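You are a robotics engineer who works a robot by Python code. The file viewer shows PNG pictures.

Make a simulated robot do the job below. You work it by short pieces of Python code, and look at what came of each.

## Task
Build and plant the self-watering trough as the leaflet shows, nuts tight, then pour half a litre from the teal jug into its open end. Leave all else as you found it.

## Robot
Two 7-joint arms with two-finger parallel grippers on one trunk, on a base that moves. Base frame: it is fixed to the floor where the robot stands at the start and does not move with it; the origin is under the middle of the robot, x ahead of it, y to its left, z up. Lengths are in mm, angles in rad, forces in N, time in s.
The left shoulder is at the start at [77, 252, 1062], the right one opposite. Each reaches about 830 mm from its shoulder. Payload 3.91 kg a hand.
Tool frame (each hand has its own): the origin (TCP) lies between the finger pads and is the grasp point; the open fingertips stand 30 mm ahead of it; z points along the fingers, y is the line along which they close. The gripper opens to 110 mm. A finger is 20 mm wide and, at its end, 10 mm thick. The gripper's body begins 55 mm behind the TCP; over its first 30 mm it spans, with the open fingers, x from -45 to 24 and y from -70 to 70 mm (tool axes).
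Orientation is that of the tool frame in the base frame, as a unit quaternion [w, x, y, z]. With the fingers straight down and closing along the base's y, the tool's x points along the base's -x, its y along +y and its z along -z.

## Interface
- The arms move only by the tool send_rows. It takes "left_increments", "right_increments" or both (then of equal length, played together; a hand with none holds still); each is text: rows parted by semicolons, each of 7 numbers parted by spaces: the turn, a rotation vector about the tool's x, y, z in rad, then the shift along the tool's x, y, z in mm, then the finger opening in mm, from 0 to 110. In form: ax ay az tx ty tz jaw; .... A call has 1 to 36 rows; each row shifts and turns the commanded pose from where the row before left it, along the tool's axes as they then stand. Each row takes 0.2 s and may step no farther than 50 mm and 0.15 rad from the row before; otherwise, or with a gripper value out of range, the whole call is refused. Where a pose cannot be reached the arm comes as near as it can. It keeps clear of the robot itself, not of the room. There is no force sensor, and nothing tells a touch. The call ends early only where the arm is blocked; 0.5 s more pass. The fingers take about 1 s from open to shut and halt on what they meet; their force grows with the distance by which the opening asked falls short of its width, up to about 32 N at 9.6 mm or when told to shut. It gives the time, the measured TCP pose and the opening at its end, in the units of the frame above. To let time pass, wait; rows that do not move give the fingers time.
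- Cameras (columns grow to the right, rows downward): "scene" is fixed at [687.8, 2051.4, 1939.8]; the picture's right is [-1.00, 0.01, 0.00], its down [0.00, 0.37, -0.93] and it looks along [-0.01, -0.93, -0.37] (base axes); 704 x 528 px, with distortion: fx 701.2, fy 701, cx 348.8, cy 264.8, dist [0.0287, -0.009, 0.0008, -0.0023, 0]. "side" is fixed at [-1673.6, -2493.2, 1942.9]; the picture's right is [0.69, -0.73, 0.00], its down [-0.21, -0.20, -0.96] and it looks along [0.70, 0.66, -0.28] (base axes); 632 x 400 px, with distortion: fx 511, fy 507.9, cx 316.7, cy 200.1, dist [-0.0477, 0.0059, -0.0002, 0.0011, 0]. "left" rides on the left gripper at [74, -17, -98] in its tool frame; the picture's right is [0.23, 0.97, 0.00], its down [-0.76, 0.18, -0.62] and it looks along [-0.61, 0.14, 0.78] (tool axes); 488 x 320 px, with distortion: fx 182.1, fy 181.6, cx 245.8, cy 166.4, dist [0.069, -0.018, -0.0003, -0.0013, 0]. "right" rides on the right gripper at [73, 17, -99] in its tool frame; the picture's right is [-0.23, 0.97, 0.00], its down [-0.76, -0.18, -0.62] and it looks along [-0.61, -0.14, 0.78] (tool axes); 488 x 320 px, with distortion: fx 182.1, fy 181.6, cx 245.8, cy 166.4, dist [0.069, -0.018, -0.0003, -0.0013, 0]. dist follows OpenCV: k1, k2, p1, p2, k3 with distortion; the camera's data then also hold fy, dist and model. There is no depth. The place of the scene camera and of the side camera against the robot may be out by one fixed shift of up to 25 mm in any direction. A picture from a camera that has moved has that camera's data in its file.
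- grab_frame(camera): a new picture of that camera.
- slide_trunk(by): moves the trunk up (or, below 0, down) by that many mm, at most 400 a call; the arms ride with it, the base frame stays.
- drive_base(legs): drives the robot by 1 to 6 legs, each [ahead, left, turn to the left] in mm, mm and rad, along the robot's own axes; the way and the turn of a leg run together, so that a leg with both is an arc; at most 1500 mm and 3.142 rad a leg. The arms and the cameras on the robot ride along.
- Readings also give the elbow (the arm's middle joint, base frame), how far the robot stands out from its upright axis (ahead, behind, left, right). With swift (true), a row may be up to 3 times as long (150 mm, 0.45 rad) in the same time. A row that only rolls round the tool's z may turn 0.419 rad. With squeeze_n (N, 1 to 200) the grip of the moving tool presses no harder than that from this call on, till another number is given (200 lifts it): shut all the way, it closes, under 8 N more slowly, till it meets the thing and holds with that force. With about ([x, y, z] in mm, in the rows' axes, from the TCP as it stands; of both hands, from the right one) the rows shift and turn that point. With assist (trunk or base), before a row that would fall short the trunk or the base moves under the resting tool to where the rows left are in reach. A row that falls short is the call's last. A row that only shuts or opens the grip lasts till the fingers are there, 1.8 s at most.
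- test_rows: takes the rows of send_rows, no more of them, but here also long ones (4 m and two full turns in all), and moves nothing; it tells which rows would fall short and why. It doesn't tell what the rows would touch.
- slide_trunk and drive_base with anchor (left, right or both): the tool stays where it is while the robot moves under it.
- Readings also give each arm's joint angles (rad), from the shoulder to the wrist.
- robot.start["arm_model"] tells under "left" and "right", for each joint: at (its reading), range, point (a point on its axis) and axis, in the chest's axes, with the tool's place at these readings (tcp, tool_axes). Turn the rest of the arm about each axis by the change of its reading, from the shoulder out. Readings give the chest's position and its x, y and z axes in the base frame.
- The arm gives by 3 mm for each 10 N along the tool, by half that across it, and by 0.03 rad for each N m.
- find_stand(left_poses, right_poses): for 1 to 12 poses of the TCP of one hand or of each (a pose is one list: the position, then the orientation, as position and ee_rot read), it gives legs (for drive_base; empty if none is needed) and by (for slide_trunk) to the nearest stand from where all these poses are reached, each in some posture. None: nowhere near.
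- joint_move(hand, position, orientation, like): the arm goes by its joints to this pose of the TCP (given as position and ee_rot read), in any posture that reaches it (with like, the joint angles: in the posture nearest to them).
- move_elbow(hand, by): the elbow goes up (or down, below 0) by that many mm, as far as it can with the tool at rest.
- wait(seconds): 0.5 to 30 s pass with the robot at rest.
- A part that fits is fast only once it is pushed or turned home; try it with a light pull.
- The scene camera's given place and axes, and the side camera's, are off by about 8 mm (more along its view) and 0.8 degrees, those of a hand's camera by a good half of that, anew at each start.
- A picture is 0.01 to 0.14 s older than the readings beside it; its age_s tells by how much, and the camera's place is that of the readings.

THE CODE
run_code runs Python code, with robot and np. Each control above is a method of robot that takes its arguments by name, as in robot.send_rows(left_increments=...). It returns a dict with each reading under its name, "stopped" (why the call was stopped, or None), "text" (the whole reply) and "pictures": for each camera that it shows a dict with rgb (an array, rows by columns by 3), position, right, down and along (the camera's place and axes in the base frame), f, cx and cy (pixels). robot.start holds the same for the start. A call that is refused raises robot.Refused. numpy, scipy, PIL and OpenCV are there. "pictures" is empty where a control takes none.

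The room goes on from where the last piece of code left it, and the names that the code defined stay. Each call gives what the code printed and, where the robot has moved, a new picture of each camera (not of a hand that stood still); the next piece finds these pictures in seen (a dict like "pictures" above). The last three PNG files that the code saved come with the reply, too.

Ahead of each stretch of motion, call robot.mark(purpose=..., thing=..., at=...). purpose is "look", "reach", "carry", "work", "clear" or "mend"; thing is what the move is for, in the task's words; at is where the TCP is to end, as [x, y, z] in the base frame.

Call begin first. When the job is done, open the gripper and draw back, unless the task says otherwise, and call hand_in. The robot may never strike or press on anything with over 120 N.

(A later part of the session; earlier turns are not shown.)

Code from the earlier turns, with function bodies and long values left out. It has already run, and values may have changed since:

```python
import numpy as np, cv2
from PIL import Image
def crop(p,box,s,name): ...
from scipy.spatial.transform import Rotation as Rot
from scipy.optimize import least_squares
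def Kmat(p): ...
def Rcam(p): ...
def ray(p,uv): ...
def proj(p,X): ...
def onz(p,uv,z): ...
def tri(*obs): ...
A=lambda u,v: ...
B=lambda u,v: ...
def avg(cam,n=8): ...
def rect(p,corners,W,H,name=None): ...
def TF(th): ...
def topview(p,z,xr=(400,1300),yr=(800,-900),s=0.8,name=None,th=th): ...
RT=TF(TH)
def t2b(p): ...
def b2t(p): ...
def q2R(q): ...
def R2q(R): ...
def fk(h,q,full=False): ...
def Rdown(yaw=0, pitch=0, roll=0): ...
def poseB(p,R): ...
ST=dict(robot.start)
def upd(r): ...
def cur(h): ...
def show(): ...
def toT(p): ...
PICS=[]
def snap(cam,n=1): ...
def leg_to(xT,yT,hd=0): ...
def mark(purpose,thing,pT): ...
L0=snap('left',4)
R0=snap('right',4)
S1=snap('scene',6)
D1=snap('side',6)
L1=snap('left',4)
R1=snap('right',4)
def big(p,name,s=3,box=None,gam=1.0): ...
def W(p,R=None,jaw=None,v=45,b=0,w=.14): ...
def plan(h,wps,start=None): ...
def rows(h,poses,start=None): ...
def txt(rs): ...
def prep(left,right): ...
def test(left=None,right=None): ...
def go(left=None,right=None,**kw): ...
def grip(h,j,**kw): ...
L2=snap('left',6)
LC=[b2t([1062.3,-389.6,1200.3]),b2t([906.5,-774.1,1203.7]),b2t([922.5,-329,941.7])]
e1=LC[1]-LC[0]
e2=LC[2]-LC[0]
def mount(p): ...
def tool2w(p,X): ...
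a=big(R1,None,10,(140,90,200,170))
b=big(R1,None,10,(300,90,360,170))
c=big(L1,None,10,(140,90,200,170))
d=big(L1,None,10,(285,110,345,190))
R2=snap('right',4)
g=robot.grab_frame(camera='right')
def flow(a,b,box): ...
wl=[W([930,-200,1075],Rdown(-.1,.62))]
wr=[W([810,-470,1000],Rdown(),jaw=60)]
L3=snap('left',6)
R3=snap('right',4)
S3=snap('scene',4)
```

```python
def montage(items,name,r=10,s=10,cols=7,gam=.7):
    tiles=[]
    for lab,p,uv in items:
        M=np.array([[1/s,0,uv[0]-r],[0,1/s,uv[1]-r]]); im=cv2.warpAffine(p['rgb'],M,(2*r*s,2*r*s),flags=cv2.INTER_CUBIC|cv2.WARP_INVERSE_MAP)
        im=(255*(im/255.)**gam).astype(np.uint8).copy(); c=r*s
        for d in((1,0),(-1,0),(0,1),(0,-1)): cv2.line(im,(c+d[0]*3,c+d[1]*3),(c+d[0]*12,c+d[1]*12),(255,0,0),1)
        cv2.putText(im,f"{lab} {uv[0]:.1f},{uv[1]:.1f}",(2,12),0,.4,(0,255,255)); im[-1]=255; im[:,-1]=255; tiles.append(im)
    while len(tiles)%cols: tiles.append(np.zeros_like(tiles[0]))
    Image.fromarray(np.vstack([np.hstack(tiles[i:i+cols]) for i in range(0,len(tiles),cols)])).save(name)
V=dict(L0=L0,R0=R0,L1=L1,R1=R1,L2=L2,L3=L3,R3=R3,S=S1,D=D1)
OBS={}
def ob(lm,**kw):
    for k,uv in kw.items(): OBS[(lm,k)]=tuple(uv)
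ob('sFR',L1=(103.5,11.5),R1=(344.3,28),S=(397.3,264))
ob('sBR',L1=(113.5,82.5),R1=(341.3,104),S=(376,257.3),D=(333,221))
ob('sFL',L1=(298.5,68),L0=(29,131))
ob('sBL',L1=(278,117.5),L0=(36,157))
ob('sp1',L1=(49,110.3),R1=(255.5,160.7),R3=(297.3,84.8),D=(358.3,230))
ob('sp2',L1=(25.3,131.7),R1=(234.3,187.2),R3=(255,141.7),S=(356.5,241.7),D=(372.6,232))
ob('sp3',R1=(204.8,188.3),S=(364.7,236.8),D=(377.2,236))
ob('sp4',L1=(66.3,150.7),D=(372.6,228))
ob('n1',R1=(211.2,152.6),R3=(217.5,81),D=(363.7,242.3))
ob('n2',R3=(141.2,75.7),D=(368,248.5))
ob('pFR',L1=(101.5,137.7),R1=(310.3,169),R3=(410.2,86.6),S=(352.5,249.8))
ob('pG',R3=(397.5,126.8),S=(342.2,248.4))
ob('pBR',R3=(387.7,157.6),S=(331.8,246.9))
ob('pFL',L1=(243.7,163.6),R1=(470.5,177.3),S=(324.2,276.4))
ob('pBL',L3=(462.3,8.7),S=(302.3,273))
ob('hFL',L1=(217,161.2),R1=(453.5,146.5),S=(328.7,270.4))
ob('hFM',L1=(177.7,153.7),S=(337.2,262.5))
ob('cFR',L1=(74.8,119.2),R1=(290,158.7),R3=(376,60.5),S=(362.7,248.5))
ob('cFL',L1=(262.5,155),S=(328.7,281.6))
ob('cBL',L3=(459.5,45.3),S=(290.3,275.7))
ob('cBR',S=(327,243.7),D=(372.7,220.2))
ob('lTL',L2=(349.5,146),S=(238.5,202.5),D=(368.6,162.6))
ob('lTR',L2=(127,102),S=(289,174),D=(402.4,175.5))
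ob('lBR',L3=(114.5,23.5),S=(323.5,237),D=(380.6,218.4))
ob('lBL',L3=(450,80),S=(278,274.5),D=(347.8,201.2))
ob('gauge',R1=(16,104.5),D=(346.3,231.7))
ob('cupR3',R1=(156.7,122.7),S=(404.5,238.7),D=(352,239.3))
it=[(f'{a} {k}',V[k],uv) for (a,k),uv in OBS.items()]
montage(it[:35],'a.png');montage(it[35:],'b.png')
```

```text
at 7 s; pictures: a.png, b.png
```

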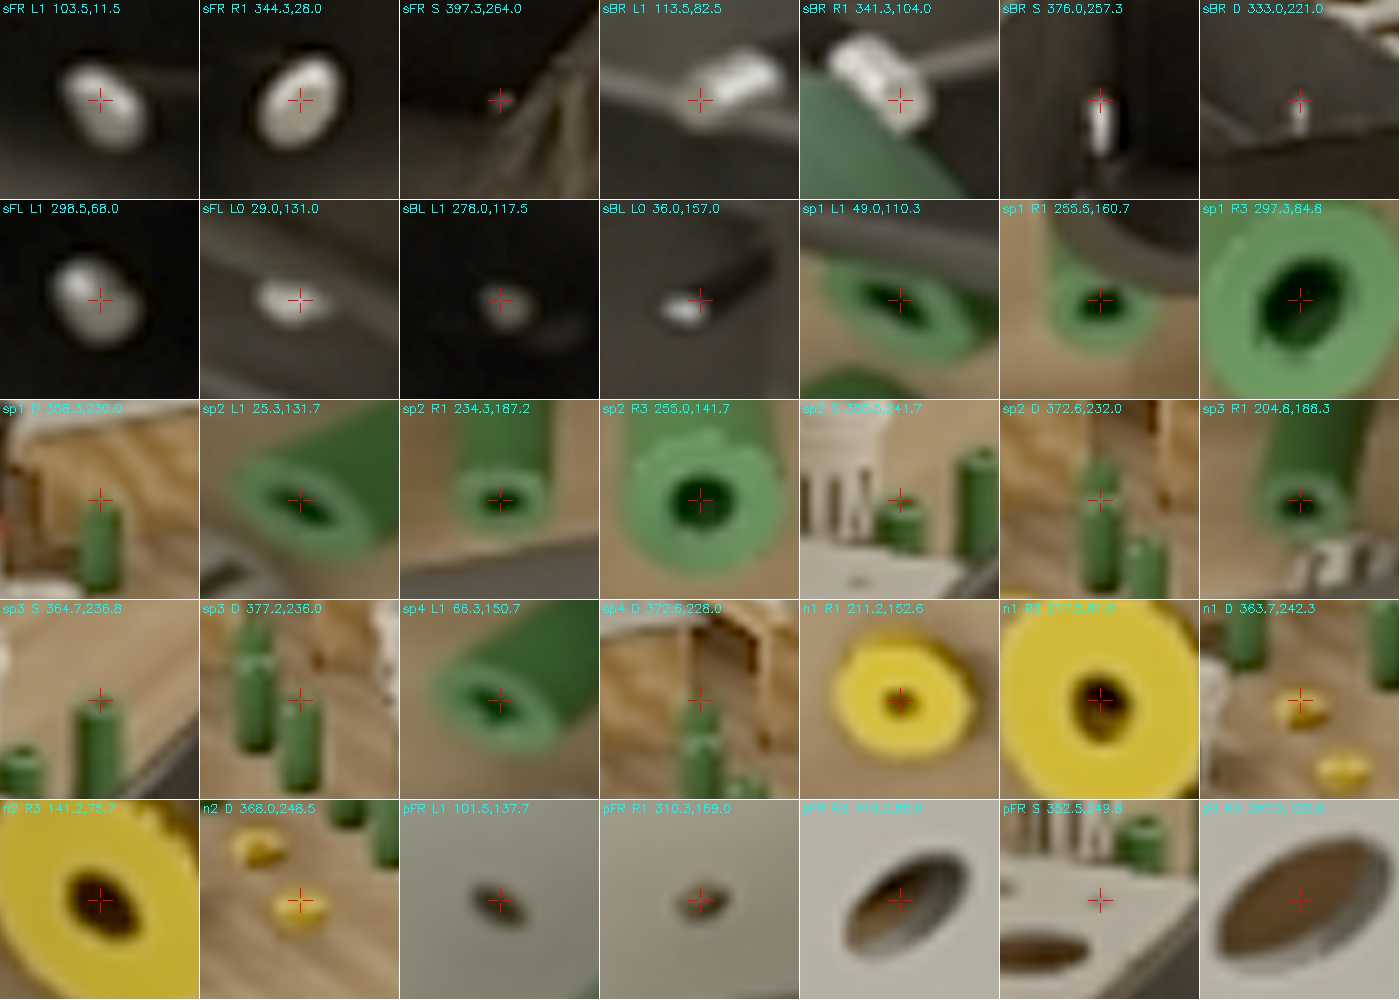

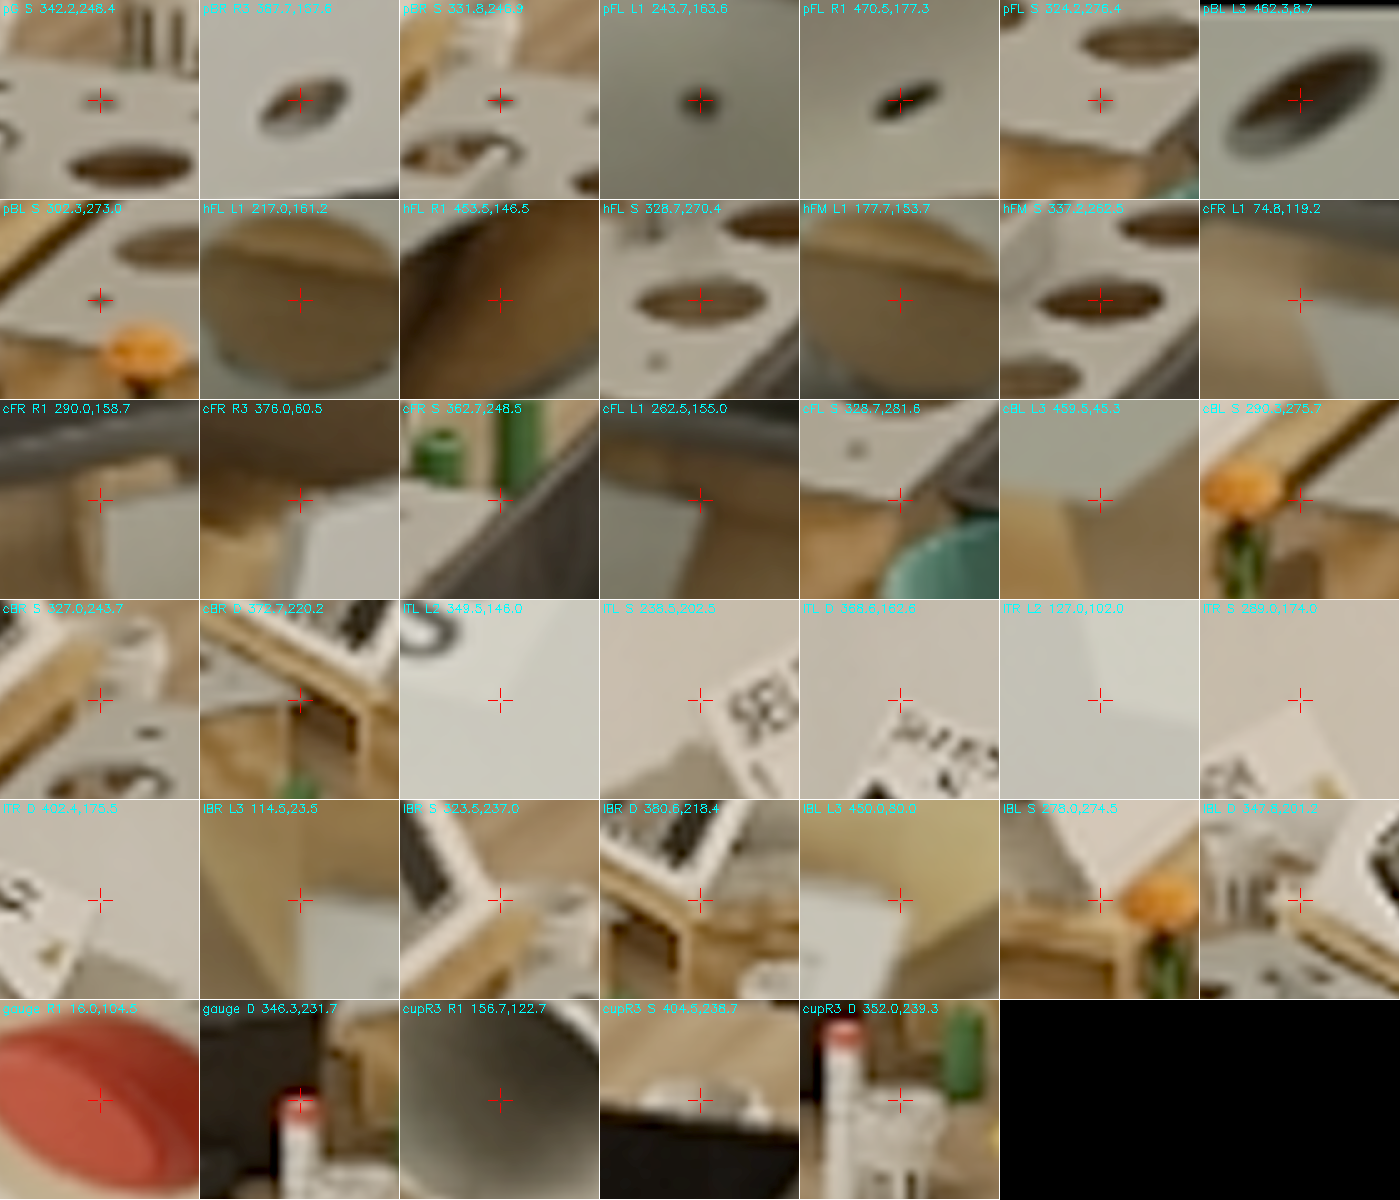

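```python
ob('sFR',L1=(103.3,12.3),R1=(344.5,28.6));ob('sBR',L1=(113.6,83),R1=(341.4,104.4),S=(376,257.2));ob('sFL',L1=(298.7,68.7),L0=(26.5,131));ob('sBL',L1=(278.5,118.1),L0=(33.5,158))
ob('sp1',L1=(49,110.9),R1=(255.7,161.1),R3=(297.4,85.2));ob('sp2',L1=(25.5,132.3),R1=(234.4,187.3),R3=(255.2,141.9),S=(356.5,242.2));ob('sp3',R1=(205,188.6),S=(364.7,237));ob('sp4',L1=(66.4,151.1))
ob('n1',R1=(211.3,152.8),R3=(217.8,81.8));ob('n2',R3=(141.6,76.2));ob('pFR',L1=(101.4,138.2),R1=(310.5,169.2),R3=(410.8,87.1));ob('pG',R3=(397.8,127.3));ob('pBR',R3=(388.1,158.3))
ob('pFL',L1=(243.8,163.9),R1=(471.1,177.6));ob('pBL',L3=(462.6,9));ob('cFR',L1=(75,119.8),R1=(290.4,159.2),R3=(376.3,61));ob('cFL',L1=(263,155.8));ob('lTL',L2=(349.8,146.6),S=(239,203),D=(368.6,163));ob('lTR',L2=(127.2,102.4),S=(289,174.6),D=(402,175.7))
ob('lBR',L3=(114.7,23.7));ob('lBL',L3=(451,80.6));ob('gauge',R1=(13,106.5))
for k in[('cBR','S'),('cBR','D'),('cFR','S'),('lBL','D')]: OBS.pop(k)
SIG={}
for (a,k) in OBS:
    if a in('gauge','cupR3','hFL','hFM') or k in('L0',): SIG[(a,k)]=1.0
FING={('R1',1,-1):(175.2,136.3),('R1',-1,-1):(185.5,155.6),('R1',1,1):(319.7,104.2),('R1',-1,1):(319,129),
      ('L1',1,-1):(176,108.3),('L1',-1,-1):(176.7,132),('L1',1,1):(313,138),('L1',-1,1):(303,156.3)}
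ZG={'stud':['sFR','sBR','sFL','sBL'],'sp':['sp1','sp2','sp3','sp4'],'n':['n1','n2'],'pl':['pFR','pG','pBR','pFL','pBL','hFL','hFM','cFR','cFL','cBL'],'lt':['lTL','lTR'],'lb':['lBL','lBR']}
NOM={'left':(np.array([73.6,-17,-98.1]),Rot.from_rotvec([-.5679,-.4511,1.2885]).as_matrix()),'right':(np.array([73.3,16.8,-98.9]),Rot.from_rotvec([-.4783,-.6033,1.7248]).as_matrix())}
CAL={k:np.zeros(6) for k in('left','right','scene','side')}; DP={}; LM={}; FP=np.zeros(3)
def rv(v): return cv2.Rodrigues(np.array(v,float))[0]
def tcp0(p):
    if 'tcp0' not in p:
        t,R=p['tcp']; mt,mR=NOM[p['cam']]; R2=Rcam(p)@mR.T
        Rm=R@rv(Rot.from_matrix(R.T@R2).as_rotvec()*.7); t2=p['position']-Rm@mt
        p['tcp0']=((t+t2)/2,Rm)
    return p['tcp0']
def tcpc(p,dp=None):
    t,R=tcp0(p); dp=DP.get(p['id'],np.zeros(6)) if dp is None else dp
    return t+dp[:3],rv(dp[3:]/1000)@R
def cal(p,c=None,dp=None):
    c=CAL[p['cam']] if c is None else c; q=dict(p)
    if p['cam'] in NOM:
        t,R=tcpc(p,dp); mt,mR=NOM[p['cam']]; pos=t+R@(mt+c[:3]); M=R@mR@rv(c[3:]/1000); q['tcp']=(t,R)
    else: pos=p['position']+c[:3]; M=Rcam(p)@rv(c[3:]/1000)
    q['position']=pos;q['right'],q['down'],q['along']=M.T; return q
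EXTRA=[]
def BA(verbose=True):
    global FP
    lms=sorted({a for a,k in OBS}); vs=sorted({k for a,k in OBS}|{k[0] for k in FING}); hv=[k for k in vs if V[k]['cam'] in NOM]; cams=list(CAL)
    for a in lms:
        if a not in LM:
            o=[(cal(V[k]),uv) for (b,k),uv in OBS.items() if b==a]
            LM[a]=tri(*o)[0] if len(o)>1 else onz(*o[0],880)
    x0=np.r_[np.concatenate([CAL[c] for c in cams]),FP,np.concatenate([DP.get(V[k]['id'],np.zeros(6)) for k in hv]),np.concatenate([LM[a] for a in lms])]
    byv={k:[(a,uv) for (a,kk),uv in OBS.items() if kk==k] for k in vs}
    def un(x):
        C={c:x[6*i:6*i+6] for i,c in enumerate(cams)}; fp=x[24:27]; D={k:x[27+6*i:33+6*i] for i,k in enumerate(hv)}; o=27+6*len(hv)
        return C,fp,D,{a:x[o+3*i:o+3*i+3] for i,a in enumerate(lms)}
    def res(x,rep=False):
        C,fp,D,L=un(x); r=[];Q={}
        for k in vs:
            q=Q[k]=cal(V[k],C[V[k]['cam']],D.get(k))
            if byv[k]:
                e=proj(q,[L[a] for a,_ in byv[k]])-np.array([uv for _,uv in byv[k]]); sg=np.array([SIG.get((a,k),.35) for a,_ in byv[k]])[:,None]; r.append((e/sg).ravel())
                if rep:
                    for (a,_),ee,s_ in zip(byv[k],e,sg):
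                        if np.linalg.norm(ee)>2.5*s_: print('  big',a,k,ee)
        for (k,sx,sy),uv in FING.items():
            e=proj(Q[k],tool2w(Q[k],[sx*(10+fp[0]),sy*(V[k]['jaw']/2+fp[1]),30+fp[2]]))[0]-uv; r.append(e/.5)
            if rep and np.linalg.norm(e)>.8: print('  fing',k,sx,sy,e)
        r.append(fp/[1,.7,1])
        for c in cams: r.append(C[c]/([3,3,3,6,6,6] if c in NOM else [18,18,18,12,12,12]))
        for k in hv: r.append(D[k]/[.6,.6,.6,1,1,1])
        for g in ZG.values():
            z=np.array([L[a][2] for a in g if a in L]); r.append((z-z.mean())/.2)
        for f in EXTRA: r.append(np.atleast_1d(f(L)))
        return np.concatenate(r)
    s=least_squares(res,x0,loss='soft_l1',f_scale=2); C,FP,D,L=un(s.x); CAL.update(C); LM.update(L)
    for k in hv: DP[V[k]['id']]=D[k]
    res(s.x,True); sd=un(np.sqrt(np.diag(np.linalg.pinv(s.jac.T@s.jac))))
    print('cost',round(s.cost,1),'n',len(s.fun)-len(s.x),'FP',FP)
    for c in cams: print(c,C[c],'+-',sd[0][c].round(1))
    if verbose:
        for a in (lms if verbose is True else verbose): print(a,L[a].round(1),sd[3][a].round(1))
BA()
```

```text
big sFL L0 [ 3.79 -1.51]
  big sBL L0 [-5.02  0.77]
  big sBR L1 [ 2.6  -0.28]
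  big pFL L1 [-13.26   3.27]
  big sFR R1 [3.27 0.3 ]
  big sBR R1 [-2.21 -0.1 ]
  big pFL R1 [  0.28 -27.69]
  big sFR S [ 0.23 -1.98]
  big sBR S [-0.31  1.51]
  big pFL S [-0.62 -3.19]
cost 354.2 n 104 FP [-0.15  0.99  0.3 ]
left [-1.26 -0.82 -7.97  3.96  5.32  4.96] +- [0.9 0.6 1.3 3.9 2.6 1.6]
right [-6.09 -0.76 -1.27  4.14 -2.54 -2.65] +- [0.8 0.7 1.3 3.8 3.6 2.5]
scene [  3.33   8.2   11.65 -16.16  -0.81   5.72] +- [9.6 9.9 9.5 3.  3.4 4.1]
side [-11.29 -17.45 -19.16   0.6    1.61  -6.43] +- [13.4 14.5 16.5  4.7  4.5  5.5]
cBL [955.3  20.  902.7] [1.8 1.7 1.5]
cFL [801.2  18.  902.7] [1.5 1.2 1.6]
cFR [ 801.7 -343.1  902.6] [1.1 0.7 1.5]
cupR3 [ 689.2 -557.   882.5] [2.2 3.1 4.2]
gauge [ 610.1 -642.4  971.3] [1.4 5.4 4.3]
hFL [836.9 -76.9 902.7] [2.1 1.8 1.6]
hFM [ 839.1 -163.8  902.7] [2.7 2.1 1.6]
lBL [990.2  49.7 914.1] [1.9 2.  1.6]
lBR [ 991.6 -371.5  914.1] [1.8 1.3 1.6]
lTL [1136.9   47.6 1174.7] [2.6 1.8 1.2]
lTR [1136.9 -367.8 1174.6] [2.7 1.8 1.2]
n1 [ 798.5 -506.9  831.2] [1.3 1.1 2.2]
n2 [ 771.1 -603.7  831.2] [1.2 1.6 2.2]
pBL [923.6 -15.9 902.8] [1.7 1.5 1.6]
pBR [ 924.  -306.   902.7] [1.5 1.  1.6]
pFL [849.3 -46.2 902.6] [2.4 1.8 1.6]
pFR [ 833.7 -306.6  902.8] [1.1 0.8 1.6]
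pG [ 878.8 -306.2  902.7] [1.3 1.  1.6]
sBL [712.6  23.6 897.2] [1.5 1.3 2.2]
sBR [ 718.1 -262.8  897.5] [1.1 1.5 2.1]
sFL [625.9  25.9 897.3] [1.2 1.2 2.2]
sFR [ 627.  -261.9  897. ] [1.  1.3 2.2]
sp1 [ 814.6 -408.8  871.9] [1.1 0.8 1.8]
sp2 [ 878.3 -471.9  871.9] [1.4 0.9 1.8]
sp3 [ 867.3 -540.5  871.9] [1.7 1.4 1.8]
sp4 [ 911.3 -410.2  871.9] [1.7 1.2 1.8]
at 7 s; pictures: none, as the robot has not moved
```

```python
OBS[('pBL','R1')]=OBS.pop(('pFL','R1'))
BA()
```

```text
big sFL L0 [ 3.75 -1.85]
  big sBL L0 [-5.13  0.47]
  big sFR L1 [-1.52  0.14]
  big sBR L1 [ 1.78 -0.2 ]
  big sFR R1 [1.62 0.07]
  big sBR R1 [-3.33 -0.21]
  big sFR S [ 0.13 -2.13]
  big sBR S [-0.43  1.35]
cost 89.5 n 104 FP [-0.15  0.97  0.27]
left [-1.7  -0.48 -8.3   7.75  4.5   2.48] +- [0.9 0.6 1.3 3.9 2.6 1.6]
right [-5.83 -0.5  -1.05  1.73 -4.38  1.25] +- [0.7 0.5 1.3 3.7 2.4 2. ]
scene [ -5.6    0.18   5.23 -14.46  -4.55   5.7 ] +- [9.3 9.  9.1 2.8 3.2 4. ]
side [ -9.07 -13.35 -19.11   0.06   1.63  -7.02] +- [13.2 13.9 16.5  4.7  4.4  5.5]
cBL [954.   18.2 903.3] [1.7 1.5 1.5]
cFL [799.6  17.5 903.4] [1.5 1.2 1.5]
cFR [ 802.  -343.5  903.3] [1.  0.7 1.5]
cupR3 [ 689.  -556.7  882.8] [2.2 3.1 4.2]
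gauge [ 609.2 -642.   970.9] [1.4 5.3 4.2]
hFL [837.5 -78.  903.4] [2.  1.6 1.5]
hFM [ 838.1 -163.7  903.3] [2.7 2.1 1.5]
lBL [988.8  48.  914.1] [1.8 1.8 1.5]
lBR [ 991.2 -372.2  914.1] [1.8 1.3 1.5]
lTL [1135.1   46.  1174.2] [2.5 1.7 1.2]
lTR [1136.4 -368.2 1174.2] [2.6 1.8 1.2]
n1 [ 798.5 -507.   831.5] [1.3 0.9 2.2]
n2 [ 770.7 -603.4  831.5] [1.2 1.5 2.2]
pBL [922.5 -17.4 903.4] [1.6 1.3 1.5]
pBR [ 924.3 -306.9  903.4] [1.5 0.9 1.5]
pFL [831.9 -18.5 903.3] [1.6 1.1 1.5]
pFR [ 834.1 -307.2  903.4] [1.1 0.7 1.5]
pG [ 879.1 -307.   903.4] [1.3 0.8 1.5]
sBL [711.7  23.2 897.5] [1.5 1.3 2.1]
sBR [ 718.5 -264.6  897.8] [1.1 1.5 2.1]
sFL [625.2  25.3 897.6] [1.2 1.2 2.1]
sFR [ 627.4 -263.6  897.3] [1.  1.1 2.1]
sp1 [ 814.8 -409.1  872.4] [1.1 0.6 1.8]
sp2 [ 878.4 -472.3  872.4] [1.4 0.8 1.8]
sp3 [ 867.2 -541.1  872.4] [1.7 1.3 1.8]
sp4 [ 911.3 -410.2  872.4] [1.7 1.1 1.8]
at 7 s; pictures: none, as the robot has not moved
```

```python
ZG['stud']=['sFL','sBR'];ZG['stud2']=['sFR','sBL']
BA()
def circ(c,r,n=40,R=np.eye(3)):
    a=np.linspace(0,2*np.pi,n+1); return np.array(c)+np.c_[r*np.cos(a),r*np.sin(a),0*a]@R.T
def over(p,curves,name=None,s=6,box=None,gam=.7,col=(255,0,0)):
    q=cal(p); box=box or (0,0,p['rgb'].shape[1],p['rgb'].shape[0]); im=big(p,None,s,box,gam).copy()
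    for c in curves:
        u=(proj(q,c)+.5-box[:2])*s-.5
        if np.abs(u).max()>3e4: continue
        if len(u)==1: cv2.circle(im,tuple((u[0]*16).round().astype(int)),24,col,-1,cv2.LINE_AA,4)
        else: cv2.polylines(im,[(u*16).round().astype(np.int32)],False,col,1,cv2.LINE_AA,4)
    if name: Image.fromarray(im).save(name)
    return im
cs=[]
for k in('sp1','sp2','sp3'):
    cs+=[circ(LM[k],11),circ(LM[k],4.5),circ(LM[k]-[0,0,55],11)]
for k in('n1','n2'): cs+=[circ(LM[k],15),circ(LM[k],4),circ(LM[k]-[0,0,12],15)]
for k in('pFR','pBR'): cs+=[circ(LM[k],5)]
cs+=[circ(LM['pG'],9)]
over(R3,cs,'a.png',5,(120,50,430,175))
def rrect(x0,x1,y0,y1,z,r=15):
    o=[]
    for cx,cy,a0 in((x1-r,y1-r,0),(x0+r,y1-r,90),(x0+r,y0+r,180),(x1-r,y0+r,270)):
        for a in np.radians(np.linspace(a0,a0+90,6)): o.append([cx+r*np.cos(a),cy+r*np.sin(a),z])
    o.append(o[0]);o=np.array(o); return np.vstack([np.linspace(a,b,8) for a,b in zip(o[:-1],o[1:])])
cs=[rrect(580,765,-420,75,938)]+[np.array([LM[k],[*LM[k][:2],822]]) for k in('sFL','sFR','sBL','sBR')]
Image.fromarray(np.vstack([over(L1,cs,None,3,(0,0,488,200),.5),over(R1,cs,None,3,(0,0,488,200),.5)])).save('b.png')
big(S3,'c.png',9,(290,160,420,270))
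```

```text
cost 26.7 n 104 FP [-0.16  0.82  0.07]
left [-1.01 -0.08 -7.83  2.19  1.28  3.37] +- [0.8 0.5 1.2 3.5 2.3 1.5]
right [-5.42 -0.66 -0.55 -2.79 -2.97  1.45] +- [0.7 0.5 1.3 3.6 2.4 2. ]
scene [ -1.68   4.69   8.27 -14.66  -2.79   4.83] +- [9.  8.9 8.7 2.7 3.1 3.4]
side [ -2.72 -18.04 -15.5    0.51  -0.56  -0.2 ] +- [12.8 14.  15.6  4.4  4.3  5.3]
cBL [955.1  18.  904.1] [1.6 1.5 1.4]
cFL [800.9  17.2 904.2] [1.5 1.2 1.5]
cFR [ 802.4 -343.8  904. ] [1.  0.7 1.4]
cupR3 [ 689.2 -555.7  885. ] [2.2 3.1 4.2]
gauge [ 609.8 -639.6  972.6] [1.3 5.2 4.2]
hFL [838.3 -78.4 904.2] [2.  1.6 1.5]
hFM [ 839.1 -164.   904.2] [2.7 2.1 1.5]
lBL [990.   47.8 915. ] [1.7 1.8 1.5]
lBR [ 991.2 -371.6  915. ] [1.8 1.3 1.5]
lTL [1136.7   46.3 1175.3] [2.5 1.7 1.1]
lTR [1137.8 -369.3 1175.3] [2.6 1.7 1.1]
n1 [ 799.  -506.6  833.5] [1.2 0.9 2.2]
n2 [ 771.5 -602.2  833.5] [1.2 1.4 2.2]
pBL [923.5 -17.5 904.2] [1.5 1.2 1.5]
pBR [ 924.7 -307.   904.2] [1.4 0.9 1.5]
pFL [833.2 -18.9 904.2] [1.5 1.1 1.5]
pFR [ 834.5 -307.6  904.3] [1.1 0.7 1.4]
pG [ 879.4 -307.2  904.2] [1.3 0.8 1.5]
sBL [715.7  24.6 891.5] [1.4 1.1 1.6]
sBR [ 717.3 -263.3  905.1] [1.  0.6 1.5]
sFL [625.8  23.7 905.1] [1.1 1.  1.5]
sFR [ 628.2 -264.1  891.5] [0.9 0.7 1.6]
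sp1 [ 815.1 -409.2  873.9] [1.1 0.6 1.7]
sp2 [ 878.4 -472.2  874. ] [1.4 0.8 1.8]
sp3 [ 867.4 -540.9  874. ] [1.6 1.3 1.7]
sp4 [ 911.5 -410.6  874. ] [1.7 1.1 1.8]
at 7 s; pictures: a.png, b.png, c.png
```

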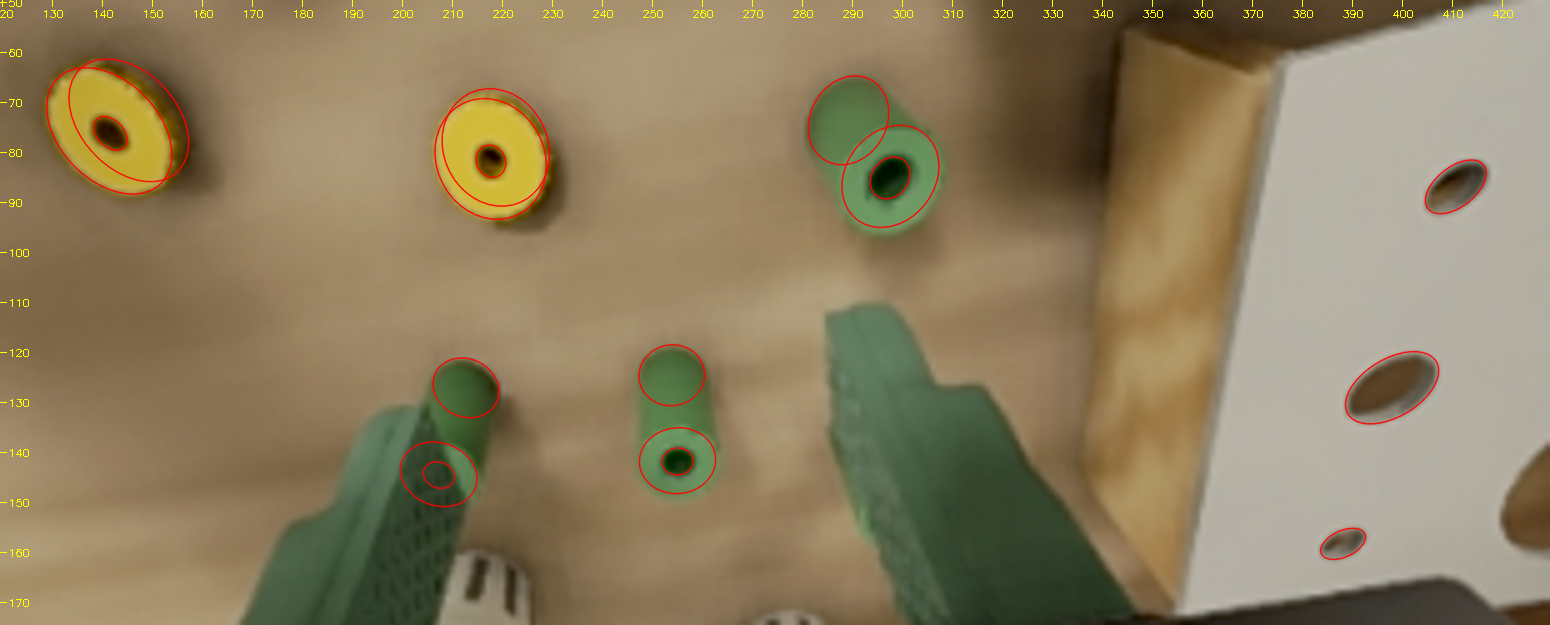

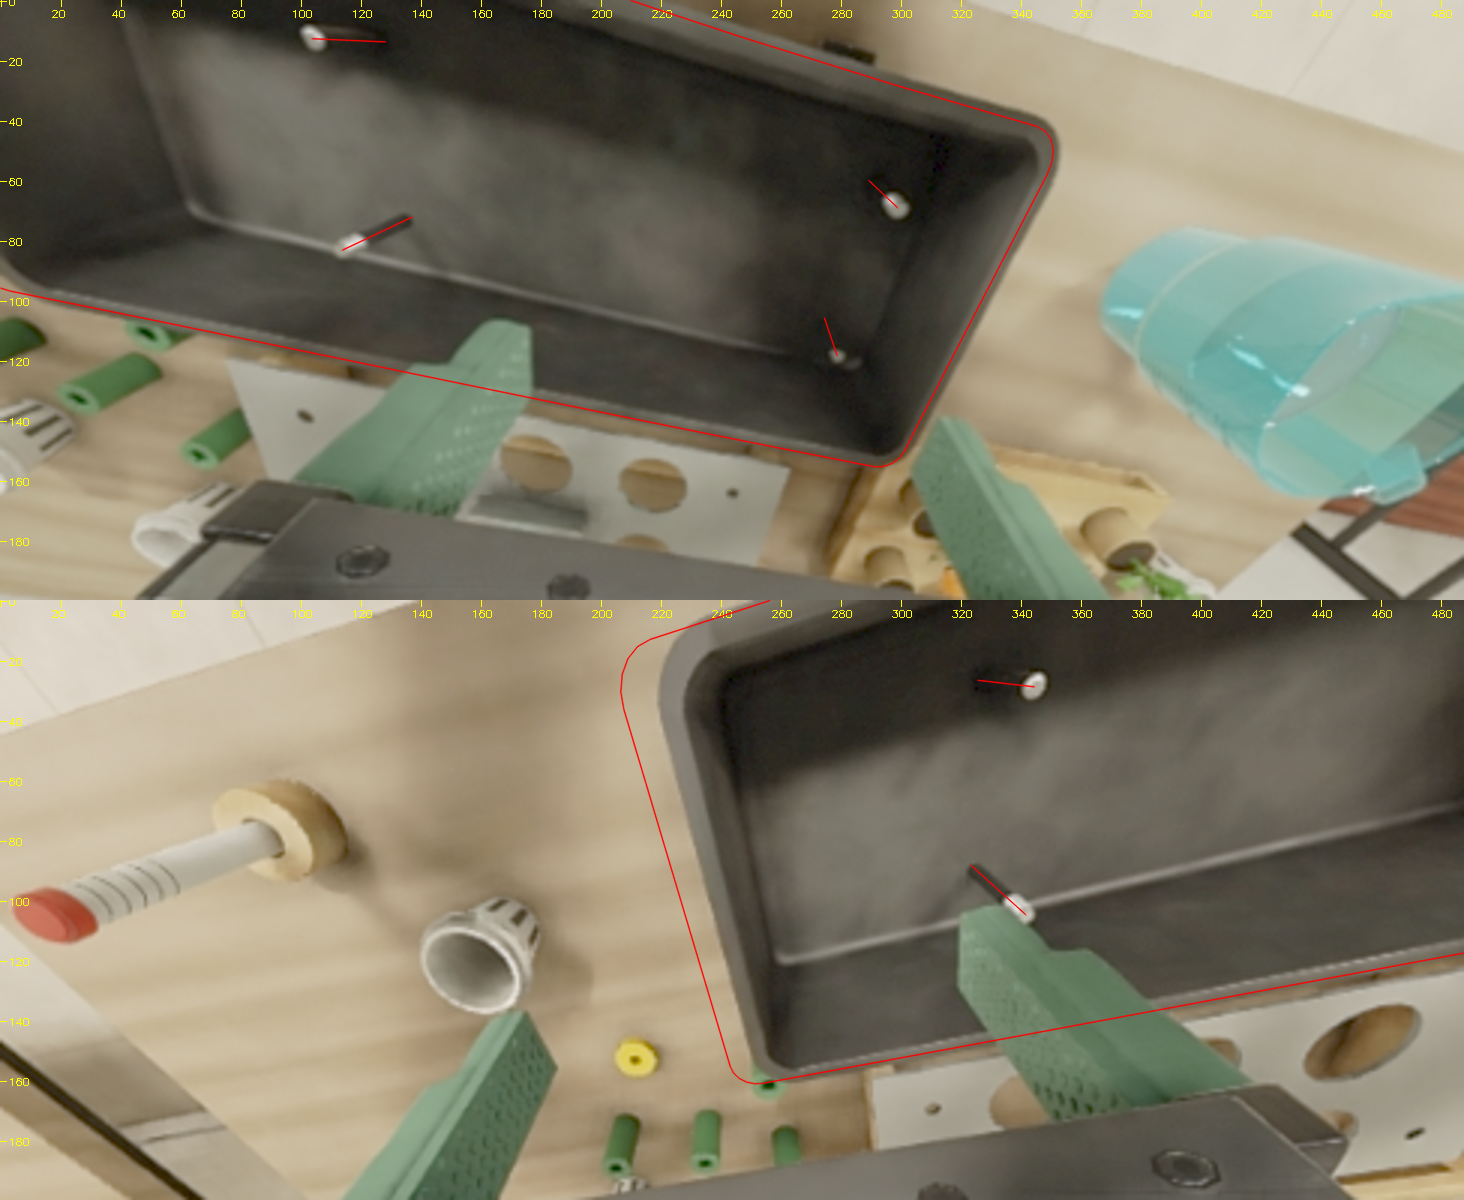

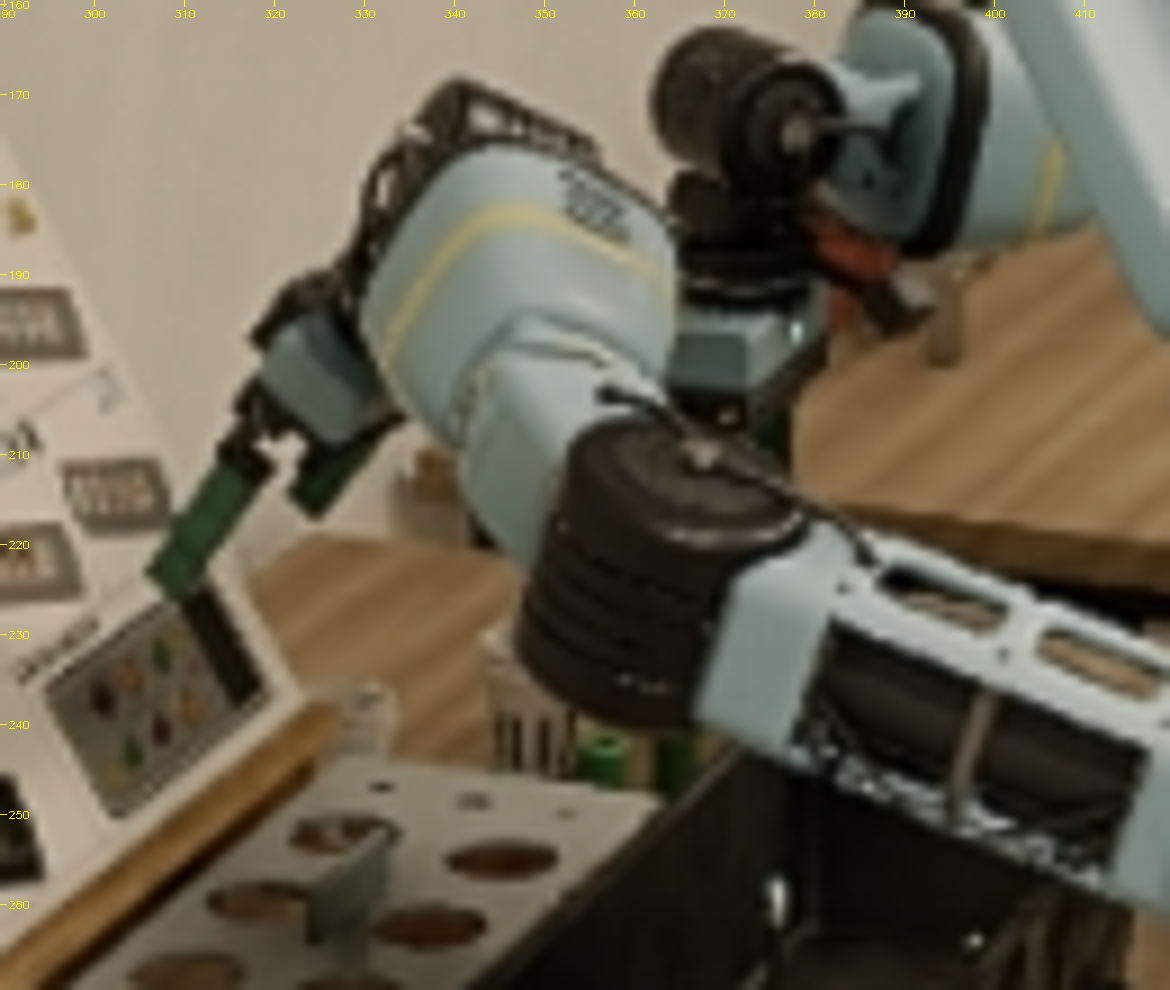

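```python
EST={}
_upd=upd
def upd(r):
    EST.clear(); return _upd(r)
def rd(h): return b2t(ST[h+'_position']), RT.T@q2R(ST[h+'_ee_rot'])
def cur(h): return EST.get(h) or rd(h)
def snap(cam,n=3):
    fr=[robot.grab_frame(camera=cam) for i in range(n)]
    p=toT(fr[-1]['pictures'][cam]); p['cam']=cam
    if n>1: p['rgb']=np.mean([f['pictures'][cam]['rgb'].astype(float) for f in fr],0).round().astype(np.uint8)
    p['id']=len(PICS); PICS.append(p)
    if cam in('left','right'):
        p['tcp']=rd(cam); p['jaw']=ST[cam+'_opening']; EST[cam]=tcpc(p)
    return p
EST['right']=tcpc(R3)
s=LM['sp1']
wr=[W([s[0],s[1],935],Rdown(),jaw=44,b=20),W([s[0],s[1],s[2]+12],v=25)]
wl=[W([800,-60,1130],Rdown(-.05,.3),b=80),W([680,190,1150],Rdown())]
test(left=wl,right=wr)
mark('reach','spacer',wr[-1]['p'])
go(left=wl,right=wr)
R4=snap('right');L4=snap('left')
t,R=tcpc(R4)
over(R4,[circ(s,12),circ(s,5),circ(s-[0,0,55],12),[t+R@[0,0,12]]],'a.png',5,(130,40,400,210))
big(L4,'b.png',3,gam=.8)
```

```text
11 rows: left hand would fall short: row 11 (row 11: joint 1, 6 at its end (1 is at the shoulder); short by 22.0 mm and 0.035 rad; another posture of the arm reaches the last pose; with assist the robot looks for a place from which the rows are in reach)
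left 11 rows at [ 689.6  169.9 1140.9] err [  9.6 -20.1  -9.1] rot [ -7. -26.   0.] jaw 110.1 t 9.9
right 11 rows at [ 816.2 -408.8  882.6] err [ 1.1  0.4 -3.3] rot [ 2.  0. -5.] jaw 44.3 t 9.9
at 10 s; pictures: scene, right, left, side, a.png, b.png
```

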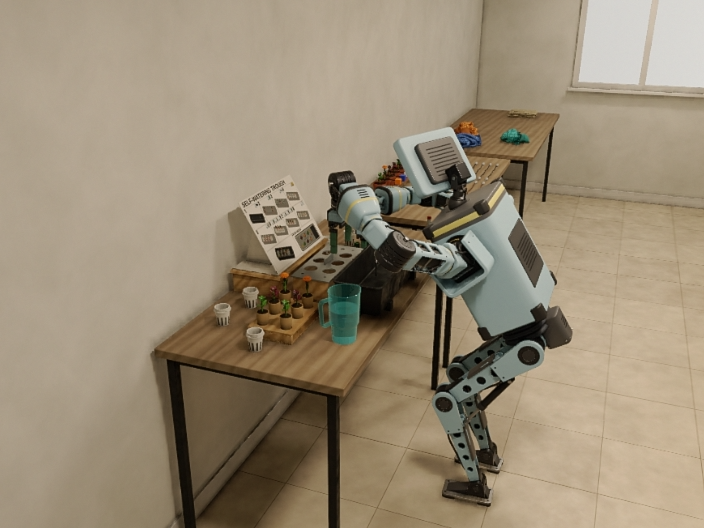

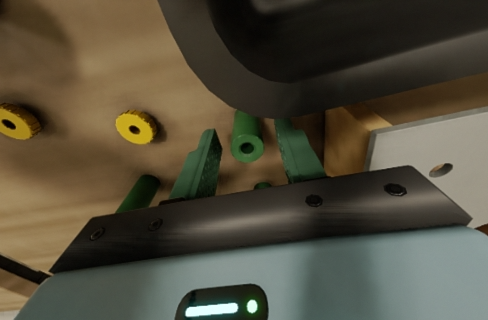

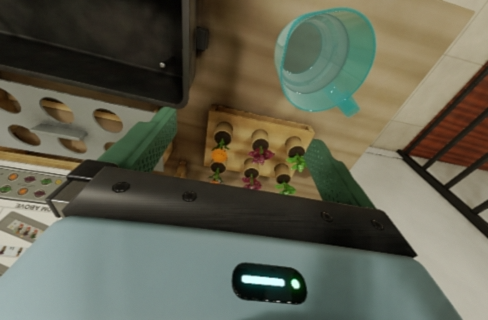

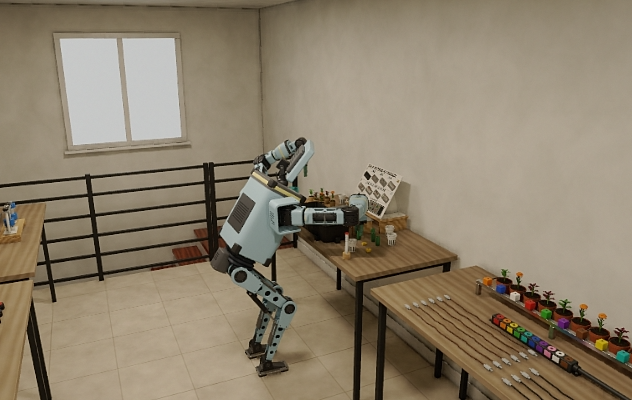

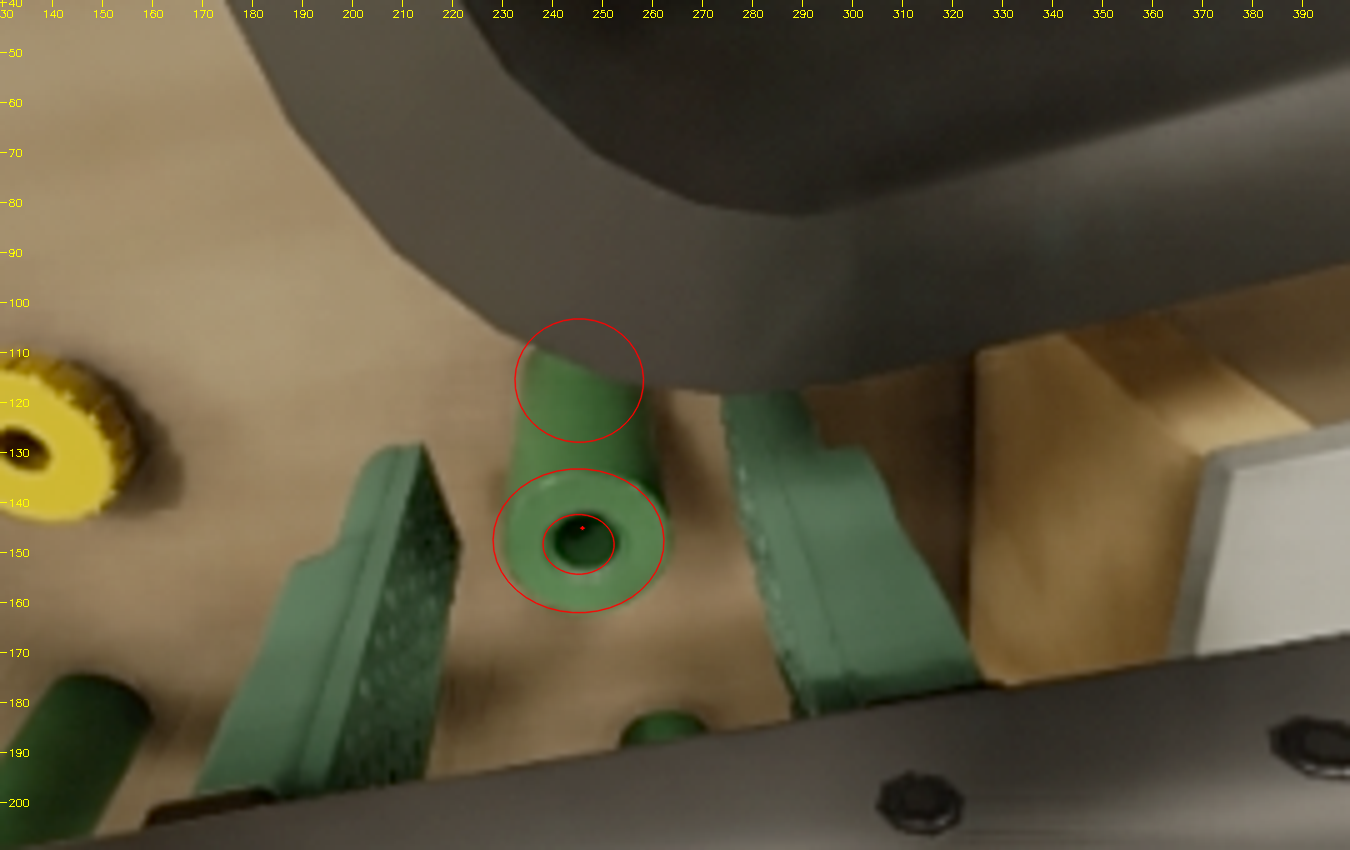

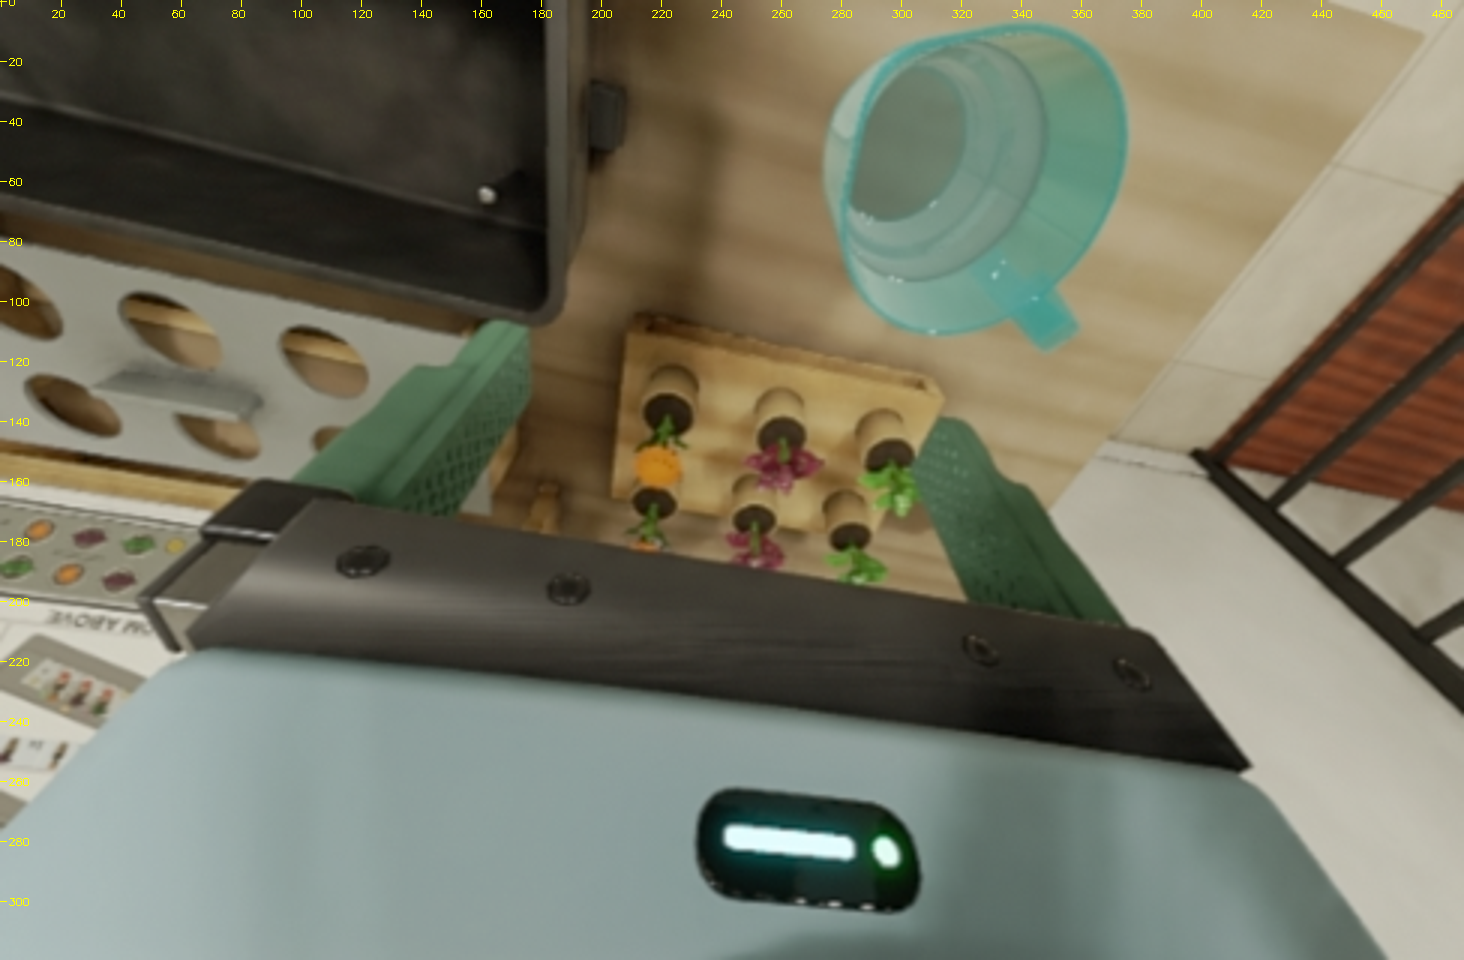

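```python
def ellfit(p,uv,r0,dark=True,n=48,span=(.45,1.7),chan=None,sect=None):
    # subpixel edge of a roughly round blob; returns ellipse centre and edge points
    g=p['rgb'].astype(np.float32); g=g.mean(2) if chan is None else (g@np.array(chan,np.float32))
    c=np.array(uv,float)
    for it in range(2):
        pts=[]
        for a in np.linspace(0,2*np.pi,n,endpoint=False):
            rr=np.arange(r0*span[0],r0*span[1],.1); X=(c[0]+rr*np.cos(a)).astype(np.float32)[None];Y=(c[1]+rr*np.sin(a)).astype(np.float32)[None]
            from scipy.ndimage import map_coordinates
            v=map_coordinates(g,[Y[0],X[0]],order=3,prefilter=True) if False else cv2.remap(g,X,Y,cv2.INTER_CUBIC)[0]
            d=np.convolve(np.gradient(v),np.ones(7)/7,'same')*(1 if dark else -1); k=np.argmax(d[3:-3])+3
            pts.append([X[0,k],Y[0,k]])
        pts=np.array(pts,np.float32); e=cv2.fitEllipse(pts); c=np.array(e[0])
    return c,pts,e
V['R4']=R4;V['L4']=L4
print(ellfit(R4,(246.8,147.8),6.3)[2],ellfit(R4,(134,129),5)[2],ellfit(R4,(9,123),6)[2])
ob('sp1',R4=(246.8,147.7));ob('n1',R4=(134,129.3));ob('n2',R4=(8.5,123.3))
ob('pFR',R4=(441,169.8));ob('cFR',R4=(374,133.8));ob('sBL',L4=(161.6,64.6));ob('hFL',L4=(107.5,119.8));ob('hFM',L4=(56,110))
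SIG[('hFL','L4')]=SIG[('hFM','L4')]=1.5
it=[(f'{a} {k}',V[k],uv) for (a,k),uv in OBS.items() if k in('R4','L4')]
montage(it,'a.png',r=15,s=10,cols=4)
big(R4,'b.png',10,(200,105,300,185),.7)
```

```text
((246.5152587890625, 147.65243530273438), (11.323552131652832, 13.929776191711426), 97.31999206542969) ((134.01593017578125, 129.38125610351562), (7.509350299835205, 12.126273155212402), 120.3324966430664) ((8.29903793334961, 123.82868194580078), (6.98567533493042, 16.451587677001953), 121.28166198730469)
at 10 s; pictures: a.png, b.png
```

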